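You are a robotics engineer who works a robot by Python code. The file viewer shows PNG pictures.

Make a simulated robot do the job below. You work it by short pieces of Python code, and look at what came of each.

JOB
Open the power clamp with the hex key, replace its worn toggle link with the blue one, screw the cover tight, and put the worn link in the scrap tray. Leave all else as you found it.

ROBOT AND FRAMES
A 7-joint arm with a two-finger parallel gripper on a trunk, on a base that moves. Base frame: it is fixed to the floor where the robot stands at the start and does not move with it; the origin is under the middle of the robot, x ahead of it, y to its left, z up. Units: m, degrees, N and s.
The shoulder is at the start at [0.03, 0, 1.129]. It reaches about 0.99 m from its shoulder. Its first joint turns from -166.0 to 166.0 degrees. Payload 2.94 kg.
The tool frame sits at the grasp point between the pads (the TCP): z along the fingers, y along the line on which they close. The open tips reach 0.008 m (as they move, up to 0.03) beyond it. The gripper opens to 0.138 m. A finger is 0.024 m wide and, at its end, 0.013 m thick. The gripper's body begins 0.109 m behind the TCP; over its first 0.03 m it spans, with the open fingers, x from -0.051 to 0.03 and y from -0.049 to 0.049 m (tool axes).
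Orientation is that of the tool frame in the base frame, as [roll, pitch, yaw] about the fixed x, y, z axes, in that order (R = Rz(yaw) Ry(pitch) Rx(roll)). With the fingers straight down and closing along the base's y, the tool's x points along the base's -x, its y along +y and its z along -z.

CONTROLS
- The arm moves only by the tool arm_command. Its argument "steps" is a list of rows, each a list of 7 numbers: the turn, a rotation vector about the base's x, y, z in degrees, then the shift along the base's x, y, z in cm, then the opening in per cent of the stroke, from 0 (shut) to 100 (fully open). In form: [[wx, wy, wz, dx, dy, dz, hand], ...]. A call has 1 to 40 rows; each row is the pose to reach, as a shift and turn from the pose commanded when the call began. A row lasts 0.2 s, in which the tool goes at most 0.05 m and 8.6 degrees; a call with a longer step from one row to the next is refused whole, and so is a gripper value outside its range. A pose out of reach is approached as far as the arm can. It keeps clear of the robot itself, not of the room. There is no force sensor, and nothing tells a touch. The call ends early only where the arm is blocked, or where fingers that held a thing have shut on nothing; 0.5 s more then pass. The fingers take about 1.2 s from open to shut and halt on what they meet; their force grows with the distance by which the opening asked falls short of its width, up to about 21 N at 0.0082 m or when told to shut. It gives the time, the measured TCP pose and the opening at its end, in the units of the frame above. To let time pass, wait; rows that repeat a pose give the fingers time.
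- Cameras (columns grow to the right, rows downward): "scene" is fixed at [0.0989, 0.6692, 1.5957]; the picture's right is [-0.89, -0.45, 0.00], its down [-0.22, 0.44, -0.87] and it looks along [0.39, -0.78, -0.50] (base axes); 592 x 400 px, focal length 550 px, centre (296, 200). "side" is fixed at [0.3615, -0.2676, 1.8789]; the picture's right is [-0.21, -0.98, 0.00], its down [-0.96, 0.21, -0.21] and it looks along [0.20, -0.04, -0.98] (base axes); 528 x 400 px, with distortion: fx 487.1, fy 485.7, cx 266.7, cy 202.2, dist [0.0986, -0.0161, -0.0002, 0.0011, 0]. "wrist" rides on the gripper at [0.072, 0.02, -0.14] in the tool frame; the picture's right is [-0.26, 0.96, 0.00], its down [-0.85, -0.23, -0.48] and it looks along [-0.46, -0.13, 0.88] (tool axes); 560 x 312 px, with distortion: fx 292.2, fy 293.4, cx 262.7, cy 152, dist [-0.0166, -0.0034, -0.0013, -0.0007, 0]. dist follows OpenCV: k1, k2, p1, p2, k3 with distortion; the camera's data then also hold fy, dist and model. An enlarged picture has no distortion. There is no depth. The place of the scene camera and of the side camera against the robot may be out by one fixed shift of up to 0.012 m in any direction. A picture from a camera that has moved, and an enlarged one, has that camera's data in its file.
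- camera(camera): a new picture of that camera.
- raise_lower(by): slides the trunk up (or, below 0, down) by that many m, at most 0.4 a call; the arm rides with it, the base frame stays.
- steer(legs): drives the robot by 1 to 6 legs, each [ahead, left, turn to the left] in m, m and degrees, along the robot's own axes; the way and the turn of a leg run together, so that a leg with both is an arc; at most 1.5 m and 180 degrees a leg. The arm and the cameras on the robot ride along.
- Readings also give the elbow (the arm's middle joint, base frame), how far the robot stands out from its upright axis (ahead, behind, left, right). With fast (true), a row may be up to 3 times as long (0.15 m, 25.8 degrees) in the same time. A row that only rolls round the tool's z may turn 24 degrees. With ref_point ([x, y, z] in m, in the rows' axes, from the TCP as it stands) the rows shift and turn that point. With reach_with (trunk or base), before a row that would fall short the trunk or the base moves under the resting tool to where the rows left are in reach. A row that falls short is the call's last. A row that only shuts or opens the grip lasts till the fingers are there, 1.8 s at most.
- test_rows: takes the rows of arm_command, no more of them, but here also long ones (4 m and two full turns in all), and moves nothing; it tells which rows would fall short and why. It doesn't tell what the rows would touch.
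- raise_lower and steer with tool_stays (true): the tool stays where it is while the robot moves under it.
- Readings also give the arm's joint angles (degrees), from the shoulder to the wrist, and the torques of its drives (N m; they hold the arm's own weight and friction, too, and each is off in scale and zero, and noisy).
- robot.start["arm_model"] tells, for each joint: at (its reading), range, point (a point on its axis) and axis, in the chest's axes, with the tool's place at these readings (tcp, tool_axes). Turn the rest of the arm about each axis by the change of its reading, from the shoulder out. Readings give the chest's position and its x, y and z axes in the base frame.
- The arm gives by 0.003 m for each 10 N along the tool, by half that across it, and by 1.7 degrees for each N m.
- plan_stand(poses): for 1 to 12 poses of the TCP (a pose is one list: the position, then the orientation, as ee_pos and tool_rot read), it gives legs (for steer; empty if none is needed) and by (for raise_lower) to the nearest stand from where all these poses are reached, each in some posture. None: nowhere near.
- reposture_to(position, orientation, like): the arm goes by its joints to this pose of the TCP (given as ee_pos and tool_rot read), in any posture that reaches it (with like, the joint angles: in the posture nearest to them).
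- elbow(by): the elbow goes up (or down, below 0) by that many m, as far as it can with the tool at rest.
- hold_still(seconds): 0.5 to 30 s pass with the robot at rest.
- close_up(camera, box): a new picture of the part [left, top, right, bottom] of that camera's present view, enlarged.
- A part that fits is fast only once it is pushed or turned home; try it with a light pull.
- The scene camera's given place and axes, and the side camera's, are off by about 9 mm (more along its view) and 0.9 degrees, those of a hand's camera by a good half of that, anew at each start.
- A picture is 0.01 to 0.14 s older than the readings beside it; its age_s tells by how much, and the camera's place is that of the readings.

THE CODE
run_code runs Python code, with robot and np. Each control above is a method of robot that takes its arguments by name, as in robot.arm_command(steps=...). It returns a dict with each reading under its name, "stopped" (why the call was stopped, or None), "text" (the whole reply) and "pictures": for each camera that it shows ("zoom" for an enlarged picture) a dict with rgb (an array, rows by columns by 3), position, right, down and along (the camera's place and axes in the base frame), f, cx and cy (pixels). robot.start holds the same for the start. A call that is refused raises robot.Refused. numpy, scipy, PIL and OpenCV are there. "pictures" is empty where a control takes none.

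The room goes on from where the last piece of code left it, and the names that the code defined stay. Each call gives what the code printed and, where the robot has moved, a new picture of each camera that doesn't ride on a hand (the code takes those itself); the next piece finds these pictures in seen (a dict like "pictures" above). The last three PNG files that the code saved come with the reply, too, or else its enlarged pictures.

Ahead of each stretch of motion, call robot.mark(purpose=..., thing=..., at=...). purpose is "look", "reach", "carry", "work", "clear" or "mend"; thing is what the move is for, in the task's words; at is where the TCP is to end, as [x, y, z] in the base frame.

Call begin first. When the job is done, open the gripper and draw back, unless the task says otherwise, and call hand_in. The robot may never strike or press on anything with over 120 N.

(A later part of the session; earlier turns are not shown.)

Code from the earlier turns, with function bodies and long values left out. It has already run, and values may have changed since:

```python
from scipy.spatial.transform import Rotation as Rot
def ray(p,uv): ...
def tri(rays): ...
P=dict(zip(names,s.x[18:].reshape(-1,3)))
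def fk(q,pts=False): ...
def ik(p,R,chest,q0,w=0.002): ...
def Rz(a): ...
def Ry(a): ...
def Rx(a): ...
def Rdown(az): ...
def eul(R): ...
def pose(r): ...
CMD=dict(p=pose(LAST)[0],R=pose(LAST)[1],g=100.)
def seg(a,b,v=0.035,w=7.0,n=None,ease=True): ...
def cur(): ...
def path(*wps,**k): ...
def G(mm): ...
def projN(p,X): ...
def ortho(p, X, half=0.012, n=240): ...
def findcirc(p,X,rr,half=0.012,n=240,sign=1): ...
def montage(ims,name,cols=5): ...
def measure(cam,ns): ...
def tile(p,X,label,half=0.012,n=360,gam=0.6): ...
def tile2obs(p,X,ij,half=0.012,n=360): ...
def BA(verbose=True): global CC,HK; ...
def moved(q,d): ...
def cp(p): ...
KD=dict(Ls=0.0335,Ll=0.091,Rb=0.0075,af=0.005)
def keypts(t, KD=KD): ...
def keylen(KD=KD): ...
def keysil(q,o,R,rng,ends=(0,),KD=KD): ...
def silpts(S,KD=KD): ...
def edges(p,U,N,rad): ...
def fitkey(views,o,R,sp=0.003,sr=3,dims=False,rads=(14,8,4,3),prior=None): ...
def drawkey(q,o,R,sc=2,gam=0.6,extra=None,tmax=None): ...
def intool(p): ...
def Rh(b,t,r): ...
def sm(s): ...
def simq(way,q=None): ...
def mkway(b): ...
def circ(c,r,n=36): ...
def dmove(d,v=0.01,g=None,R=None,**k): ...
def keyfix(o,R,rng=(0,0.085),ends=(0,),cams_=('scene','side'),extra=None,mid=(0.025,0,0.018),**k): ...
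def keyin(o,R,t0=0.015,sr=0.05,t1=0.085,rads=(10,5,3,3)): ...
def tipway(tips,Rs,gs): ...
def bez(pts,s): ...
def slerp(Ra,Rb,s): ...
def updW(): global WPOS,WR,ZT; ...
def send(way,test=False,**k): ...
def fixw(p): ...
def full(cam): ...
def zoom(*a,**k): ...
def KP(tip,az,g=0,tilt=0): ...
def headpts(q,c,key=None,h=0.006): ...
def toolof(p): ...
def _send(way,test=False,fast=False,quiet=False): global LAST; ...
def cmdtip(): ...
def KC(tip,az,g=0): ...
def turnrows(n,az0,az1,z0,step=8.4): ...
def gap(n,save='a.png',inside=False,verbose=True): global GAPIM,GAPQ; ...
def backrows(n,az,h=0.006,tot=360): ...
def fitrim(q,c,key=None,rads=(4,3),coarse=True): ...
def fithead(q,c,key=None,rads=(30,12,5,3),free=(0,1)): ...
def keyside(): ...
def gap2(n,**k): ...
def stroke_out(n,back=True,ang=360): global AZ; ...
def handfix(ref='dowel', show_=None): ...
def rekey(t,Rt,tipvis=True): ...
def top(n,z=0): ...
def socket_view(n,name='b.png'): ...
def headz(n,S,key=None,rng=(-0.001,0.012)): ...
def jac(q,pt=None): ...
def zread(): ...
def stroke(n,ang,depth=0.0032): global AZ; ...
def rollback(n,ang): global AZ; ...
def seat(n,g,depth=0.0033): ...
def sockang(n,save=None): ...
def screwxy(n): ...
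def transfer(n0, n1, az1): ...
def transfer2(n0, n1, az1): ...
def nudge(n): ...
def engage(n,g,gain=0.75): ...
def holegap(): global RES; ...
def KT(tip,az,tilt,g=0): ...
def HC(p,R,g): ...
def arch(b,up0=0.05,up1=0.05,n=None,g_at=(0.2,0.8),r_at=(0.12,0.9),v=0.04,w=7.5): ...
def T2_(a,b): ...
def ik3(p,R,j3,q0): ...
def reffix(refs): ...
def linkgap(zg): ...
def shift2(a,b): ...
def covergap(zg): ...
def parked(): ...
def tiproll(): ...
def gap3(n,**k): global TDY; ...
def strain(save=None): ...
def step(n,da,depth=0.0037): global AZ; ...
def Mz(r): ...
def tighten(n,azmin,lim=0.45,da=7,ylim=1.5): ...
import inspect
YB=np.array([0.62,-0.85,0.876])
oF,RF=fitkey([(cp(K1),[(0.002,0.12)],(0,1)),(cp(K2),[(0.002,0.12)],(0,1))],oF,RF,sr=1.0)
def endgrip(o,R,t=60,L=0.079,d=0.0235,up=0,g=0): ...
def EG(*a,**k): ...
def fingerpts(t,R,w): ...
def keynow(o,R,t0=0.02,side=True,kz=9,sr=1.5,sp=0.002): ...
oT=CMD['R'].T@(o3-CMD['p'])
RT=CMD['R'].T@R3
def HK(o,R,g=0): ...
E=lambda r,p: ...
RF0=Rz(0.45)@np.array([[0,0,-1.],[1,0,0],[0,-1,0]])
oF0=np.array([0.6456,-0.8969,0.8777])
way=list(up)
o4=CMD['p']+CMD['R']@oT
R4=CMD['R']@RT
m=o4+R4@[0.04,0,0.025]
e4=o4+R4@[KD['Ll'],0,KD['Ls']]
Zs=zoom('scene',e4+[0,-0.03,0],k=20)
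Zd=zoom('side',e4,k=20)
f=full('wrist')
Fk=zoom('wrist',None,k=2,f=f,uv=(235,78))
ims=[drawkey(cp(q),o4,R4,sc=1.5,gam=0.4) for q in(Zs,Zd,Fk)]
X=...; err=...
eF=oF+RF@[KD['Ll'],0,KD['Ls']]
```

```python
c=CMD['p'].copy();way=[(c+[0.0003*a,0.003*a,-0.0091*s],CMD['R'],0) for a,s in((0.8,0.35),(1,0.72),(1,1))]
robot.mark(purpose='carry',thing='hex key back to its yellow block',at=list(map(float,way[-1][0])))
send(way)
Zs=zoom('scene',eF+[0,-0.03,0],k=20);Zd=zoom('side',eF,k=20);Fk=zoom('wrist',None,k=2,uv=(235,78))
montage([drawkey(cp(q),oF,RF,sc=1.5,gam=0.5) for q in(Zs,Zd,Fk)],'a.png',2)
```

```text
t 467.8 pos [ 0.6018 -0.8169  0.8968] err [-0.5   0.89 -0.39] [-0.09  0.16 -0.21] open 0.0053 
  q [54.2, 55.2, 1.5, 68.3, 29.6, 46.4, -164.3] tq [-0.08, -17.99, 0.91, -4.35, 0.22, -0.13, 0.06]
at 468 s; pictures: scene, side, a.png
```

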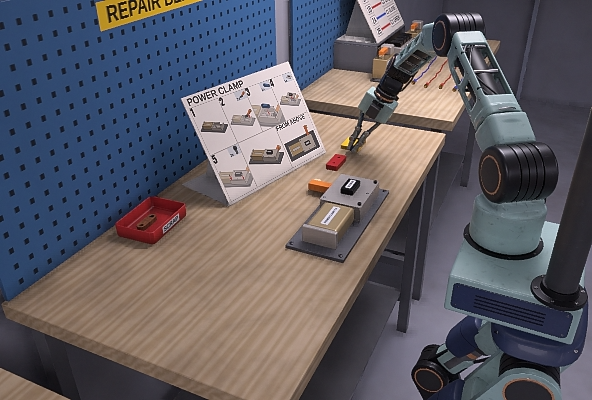

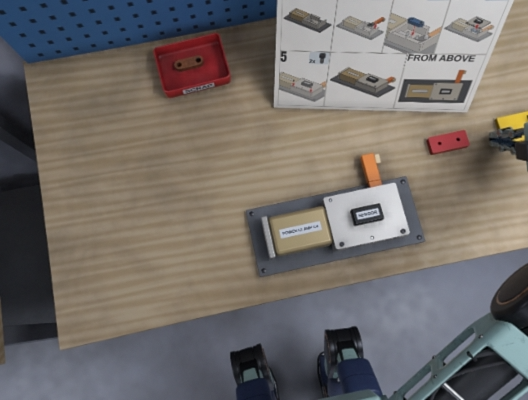

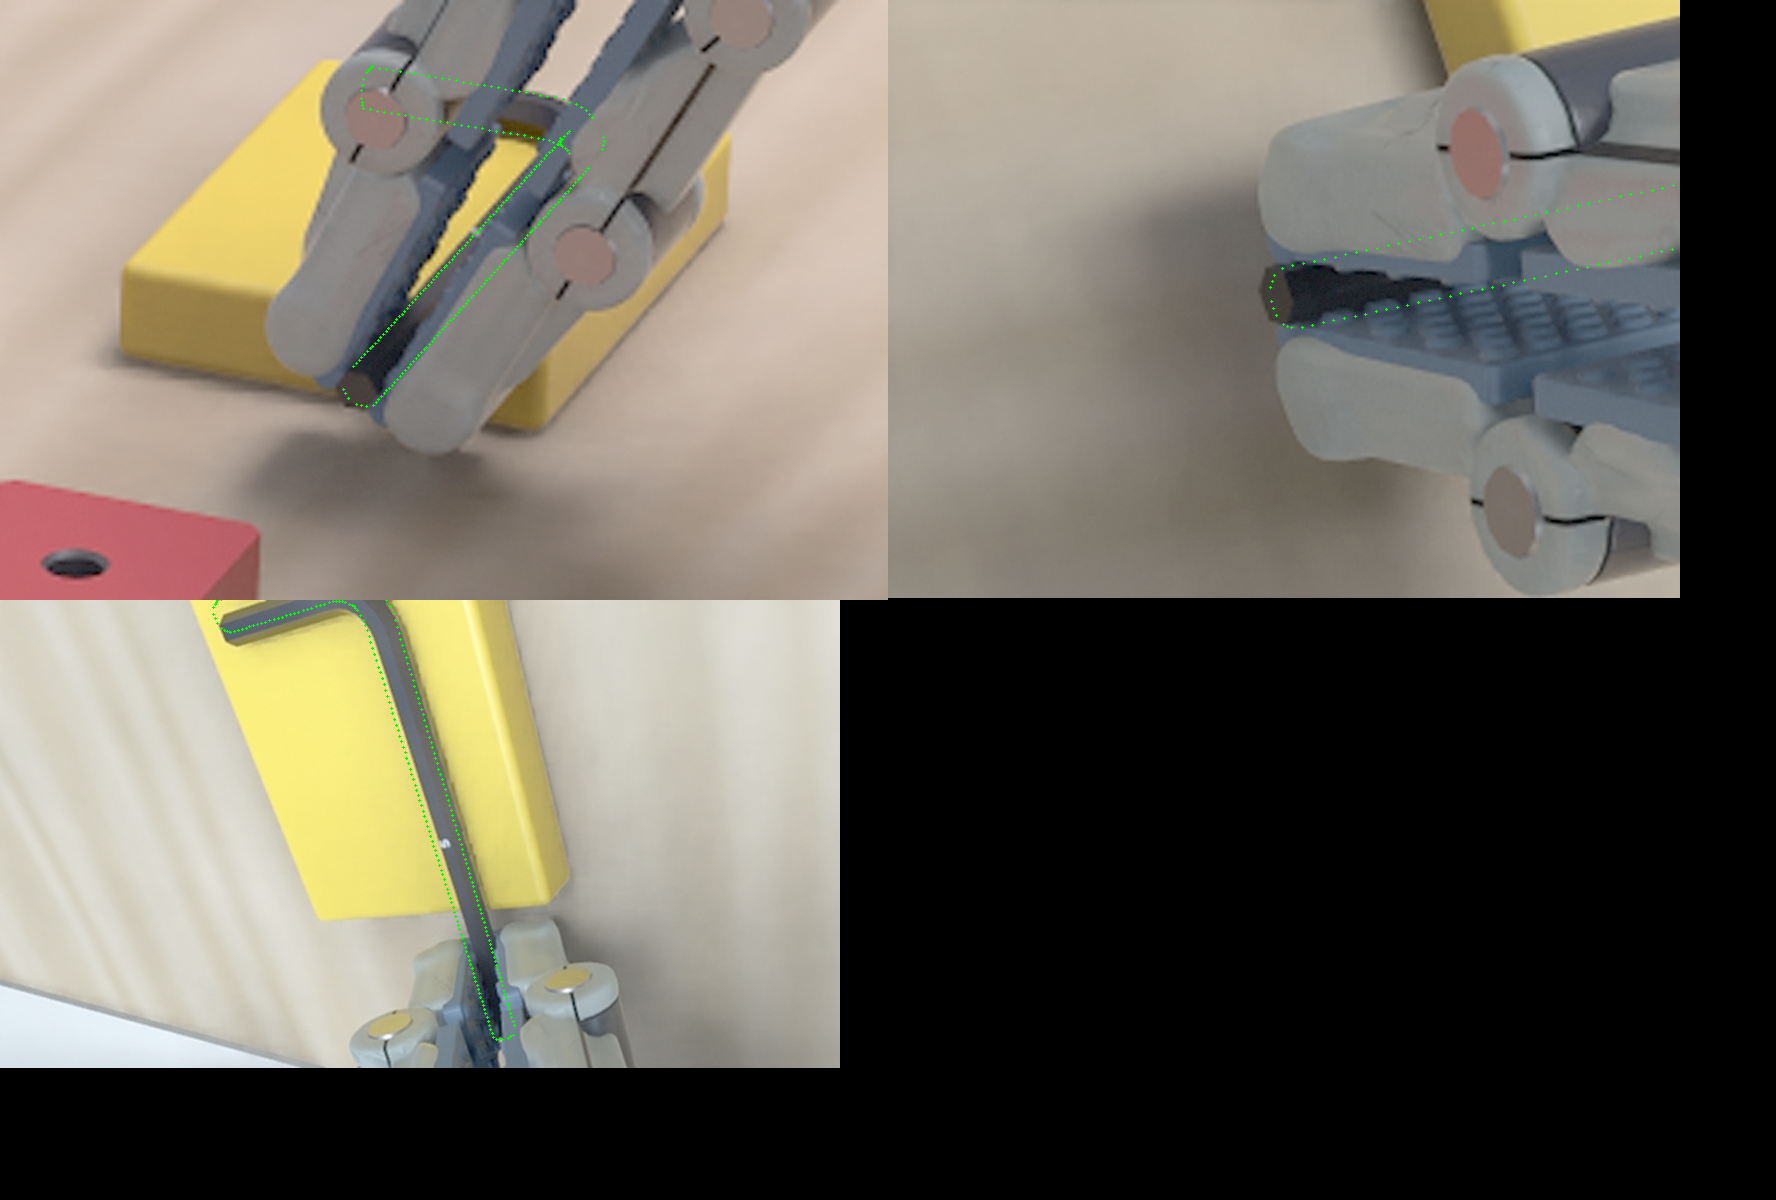

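```python
c=CMD['p'].copy();R=CMD['R'];z=R[:,2]
way=[(c,R,G(13))]+[(c-z*d+np.array([-1,0.6,0])*b,R,G(w)) for d,b,w in((0.010,0,13),(0.03,0,18),(0.06,0.004,34),(0.095,0.014,52),(0.125,0.03,70),(0.145,0.045,80),(0.15,0.05,80))]
send(way,test=True)
robot.mark(purpose='clear',thing='hex key on its yellow block',at=list(map(float,way[-1][0])))
send(way)
Ks=zoom('scene',YB,k=12);Kd=zoom('side',YB,k=9)
o5,R5=fitkey([(cp(Ks),[(0.002,0.12)],(0,1))],oF,RF,sp=0.002,sr=1.0);print((o5-oF)*1000,np.degrees(Rot.from_matrix(R5@RF.T).as_rotvec()))
C=np.array([0.5,-0.49,0.91]);T_=np.array([0.911,-0.218,0.87])
ims=[Ks,zoom('scene',C,k=6),zoom('side',C,k=3.5),zoom('scene',T_,k=6),zoom('side',T_,k=5),zoom('scene',np.array([0.76,-0.58,0.97]),k=2.8)]
montage([np.ascontiguousarray(i['rgb']).astype(np.uint8) for i in ims],'a.png',3)
for n in('scrA','scrB'):
    S=cp(zoom('scene',P[n],k=8));print(n,(headz(n,S,(oF,RF),rng=(-0.002,0.003))[0]-P[n][2])*1000-0.22)
montage([np.ascontiguousarray(zoom('scene',X,k=18)['rgb']).astype(np.uint8) for X in(P['scrA']+[0.012,0,-0.008],P['scrB']+[0,0.01,-0.006])],'b.png',2)
```

```text
every row is in reach
t 470.1 pos [ 0.4885 -0.7936  1.0321] err [2.62 0.48 0.56] [ 0.11  0.07 -0.21] open 0.0796 
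  q [61.6, 32.6, -0.2, 86.1, 30.3, 54.8, -170.1] tq [-0.2, -13.6, 0.07, -4.77, 0.26, 0.04, 0.06]
keyfit rms 1.37 [239]
[-1.0883  8.3211  3.3452] [ 0.2867 -0.5011  0.2515]
  head du mm 0.02scrA -2.0261570199409107e-15
  head du mm 0.03scrB -0.05999999999995101
at 470 s; pictures: scene, side, a.png, b.png
```

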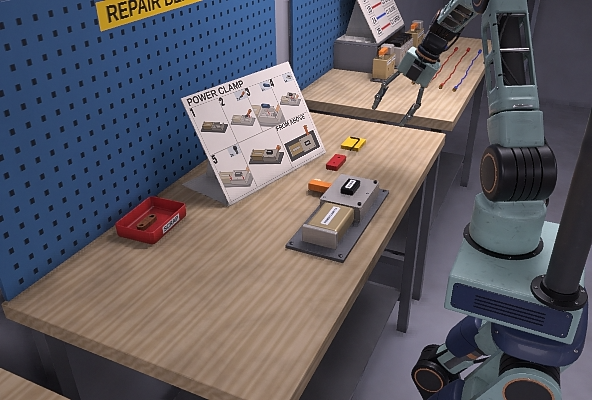

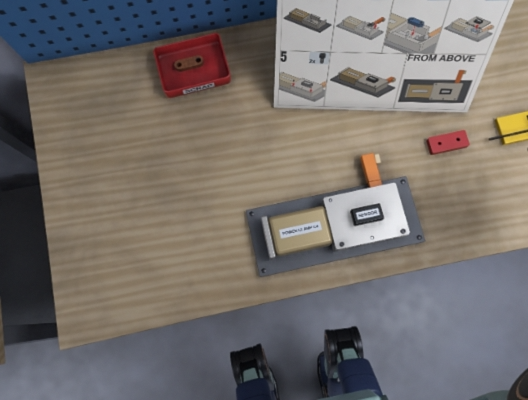

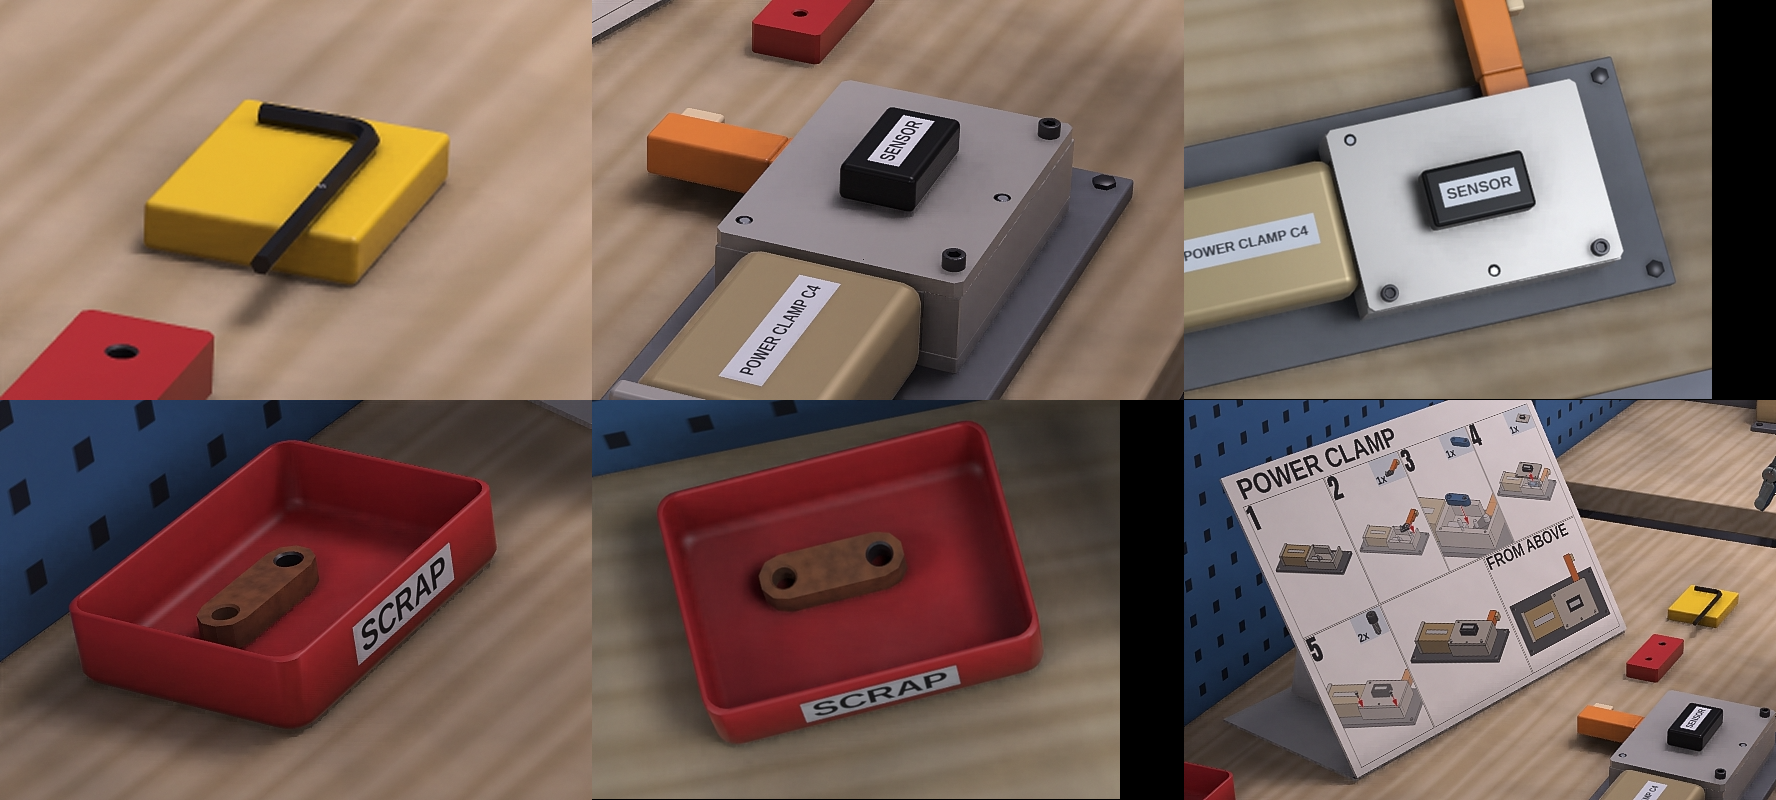

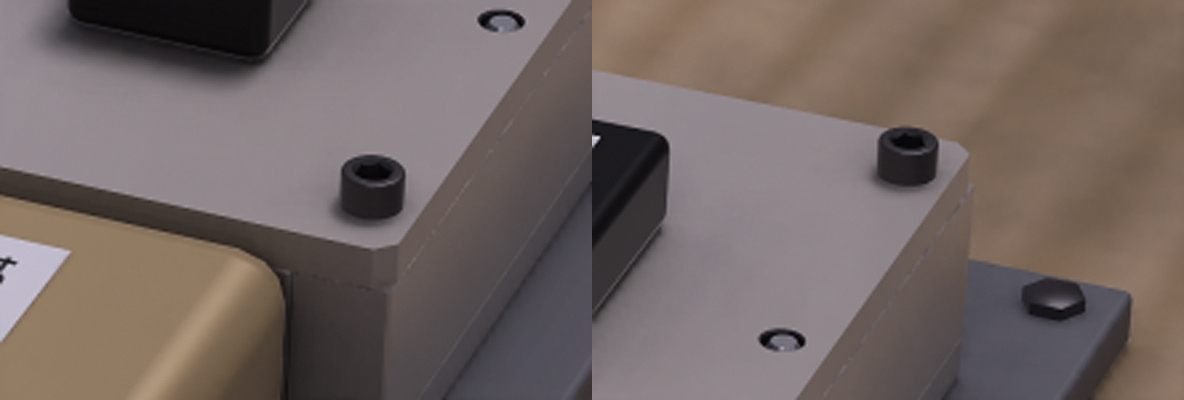

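```python
o5,R5=fitkey([(cp(Ks),[(0.002,0.12)],(0,1)),(cp(Kd),[(0.04,0.12)],(1,))],oF,RF,sp=0.002,sr=1.0);print((o5-oF)*1000,np.degrees(Rot.from_matrix(R5@RF.T).as_rotvec()))
montage([drawkey(cp(q),oF,RF,sc=1.2) for q in(Ks,Kd)],'a.png',2)
```

```text
keyfit rms 1.05 [236, 166]
[ 1.6494  1.1176 -0.0163] [ 0.2053 -0.3938  0.4588]
at 470 s; pictures: a.png
```

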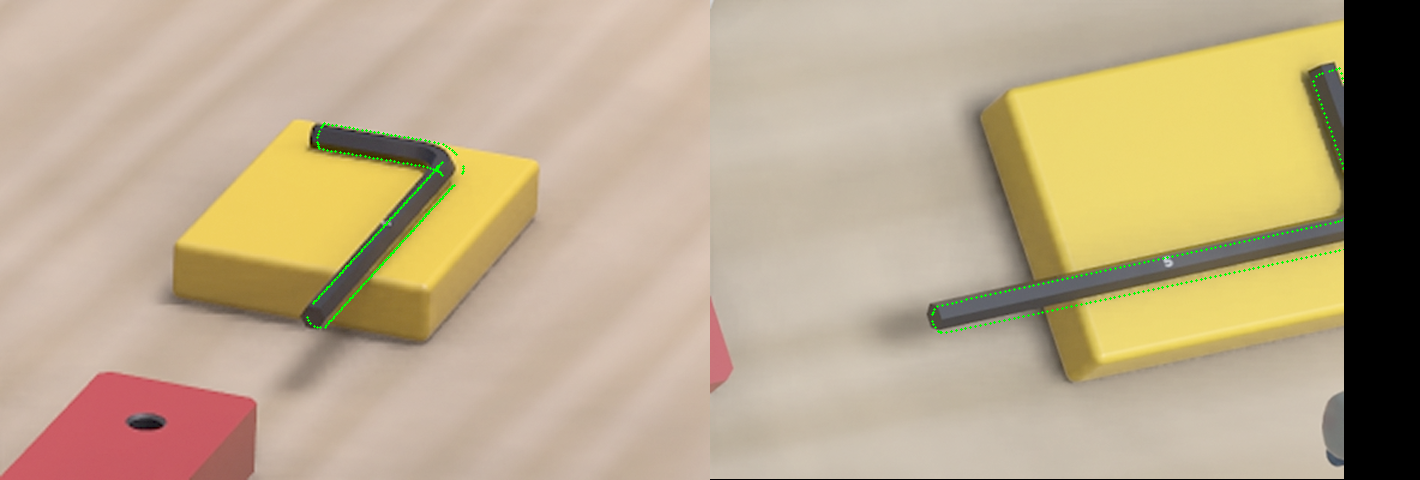

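Request:
hand_in()

```text
Handed in.
```

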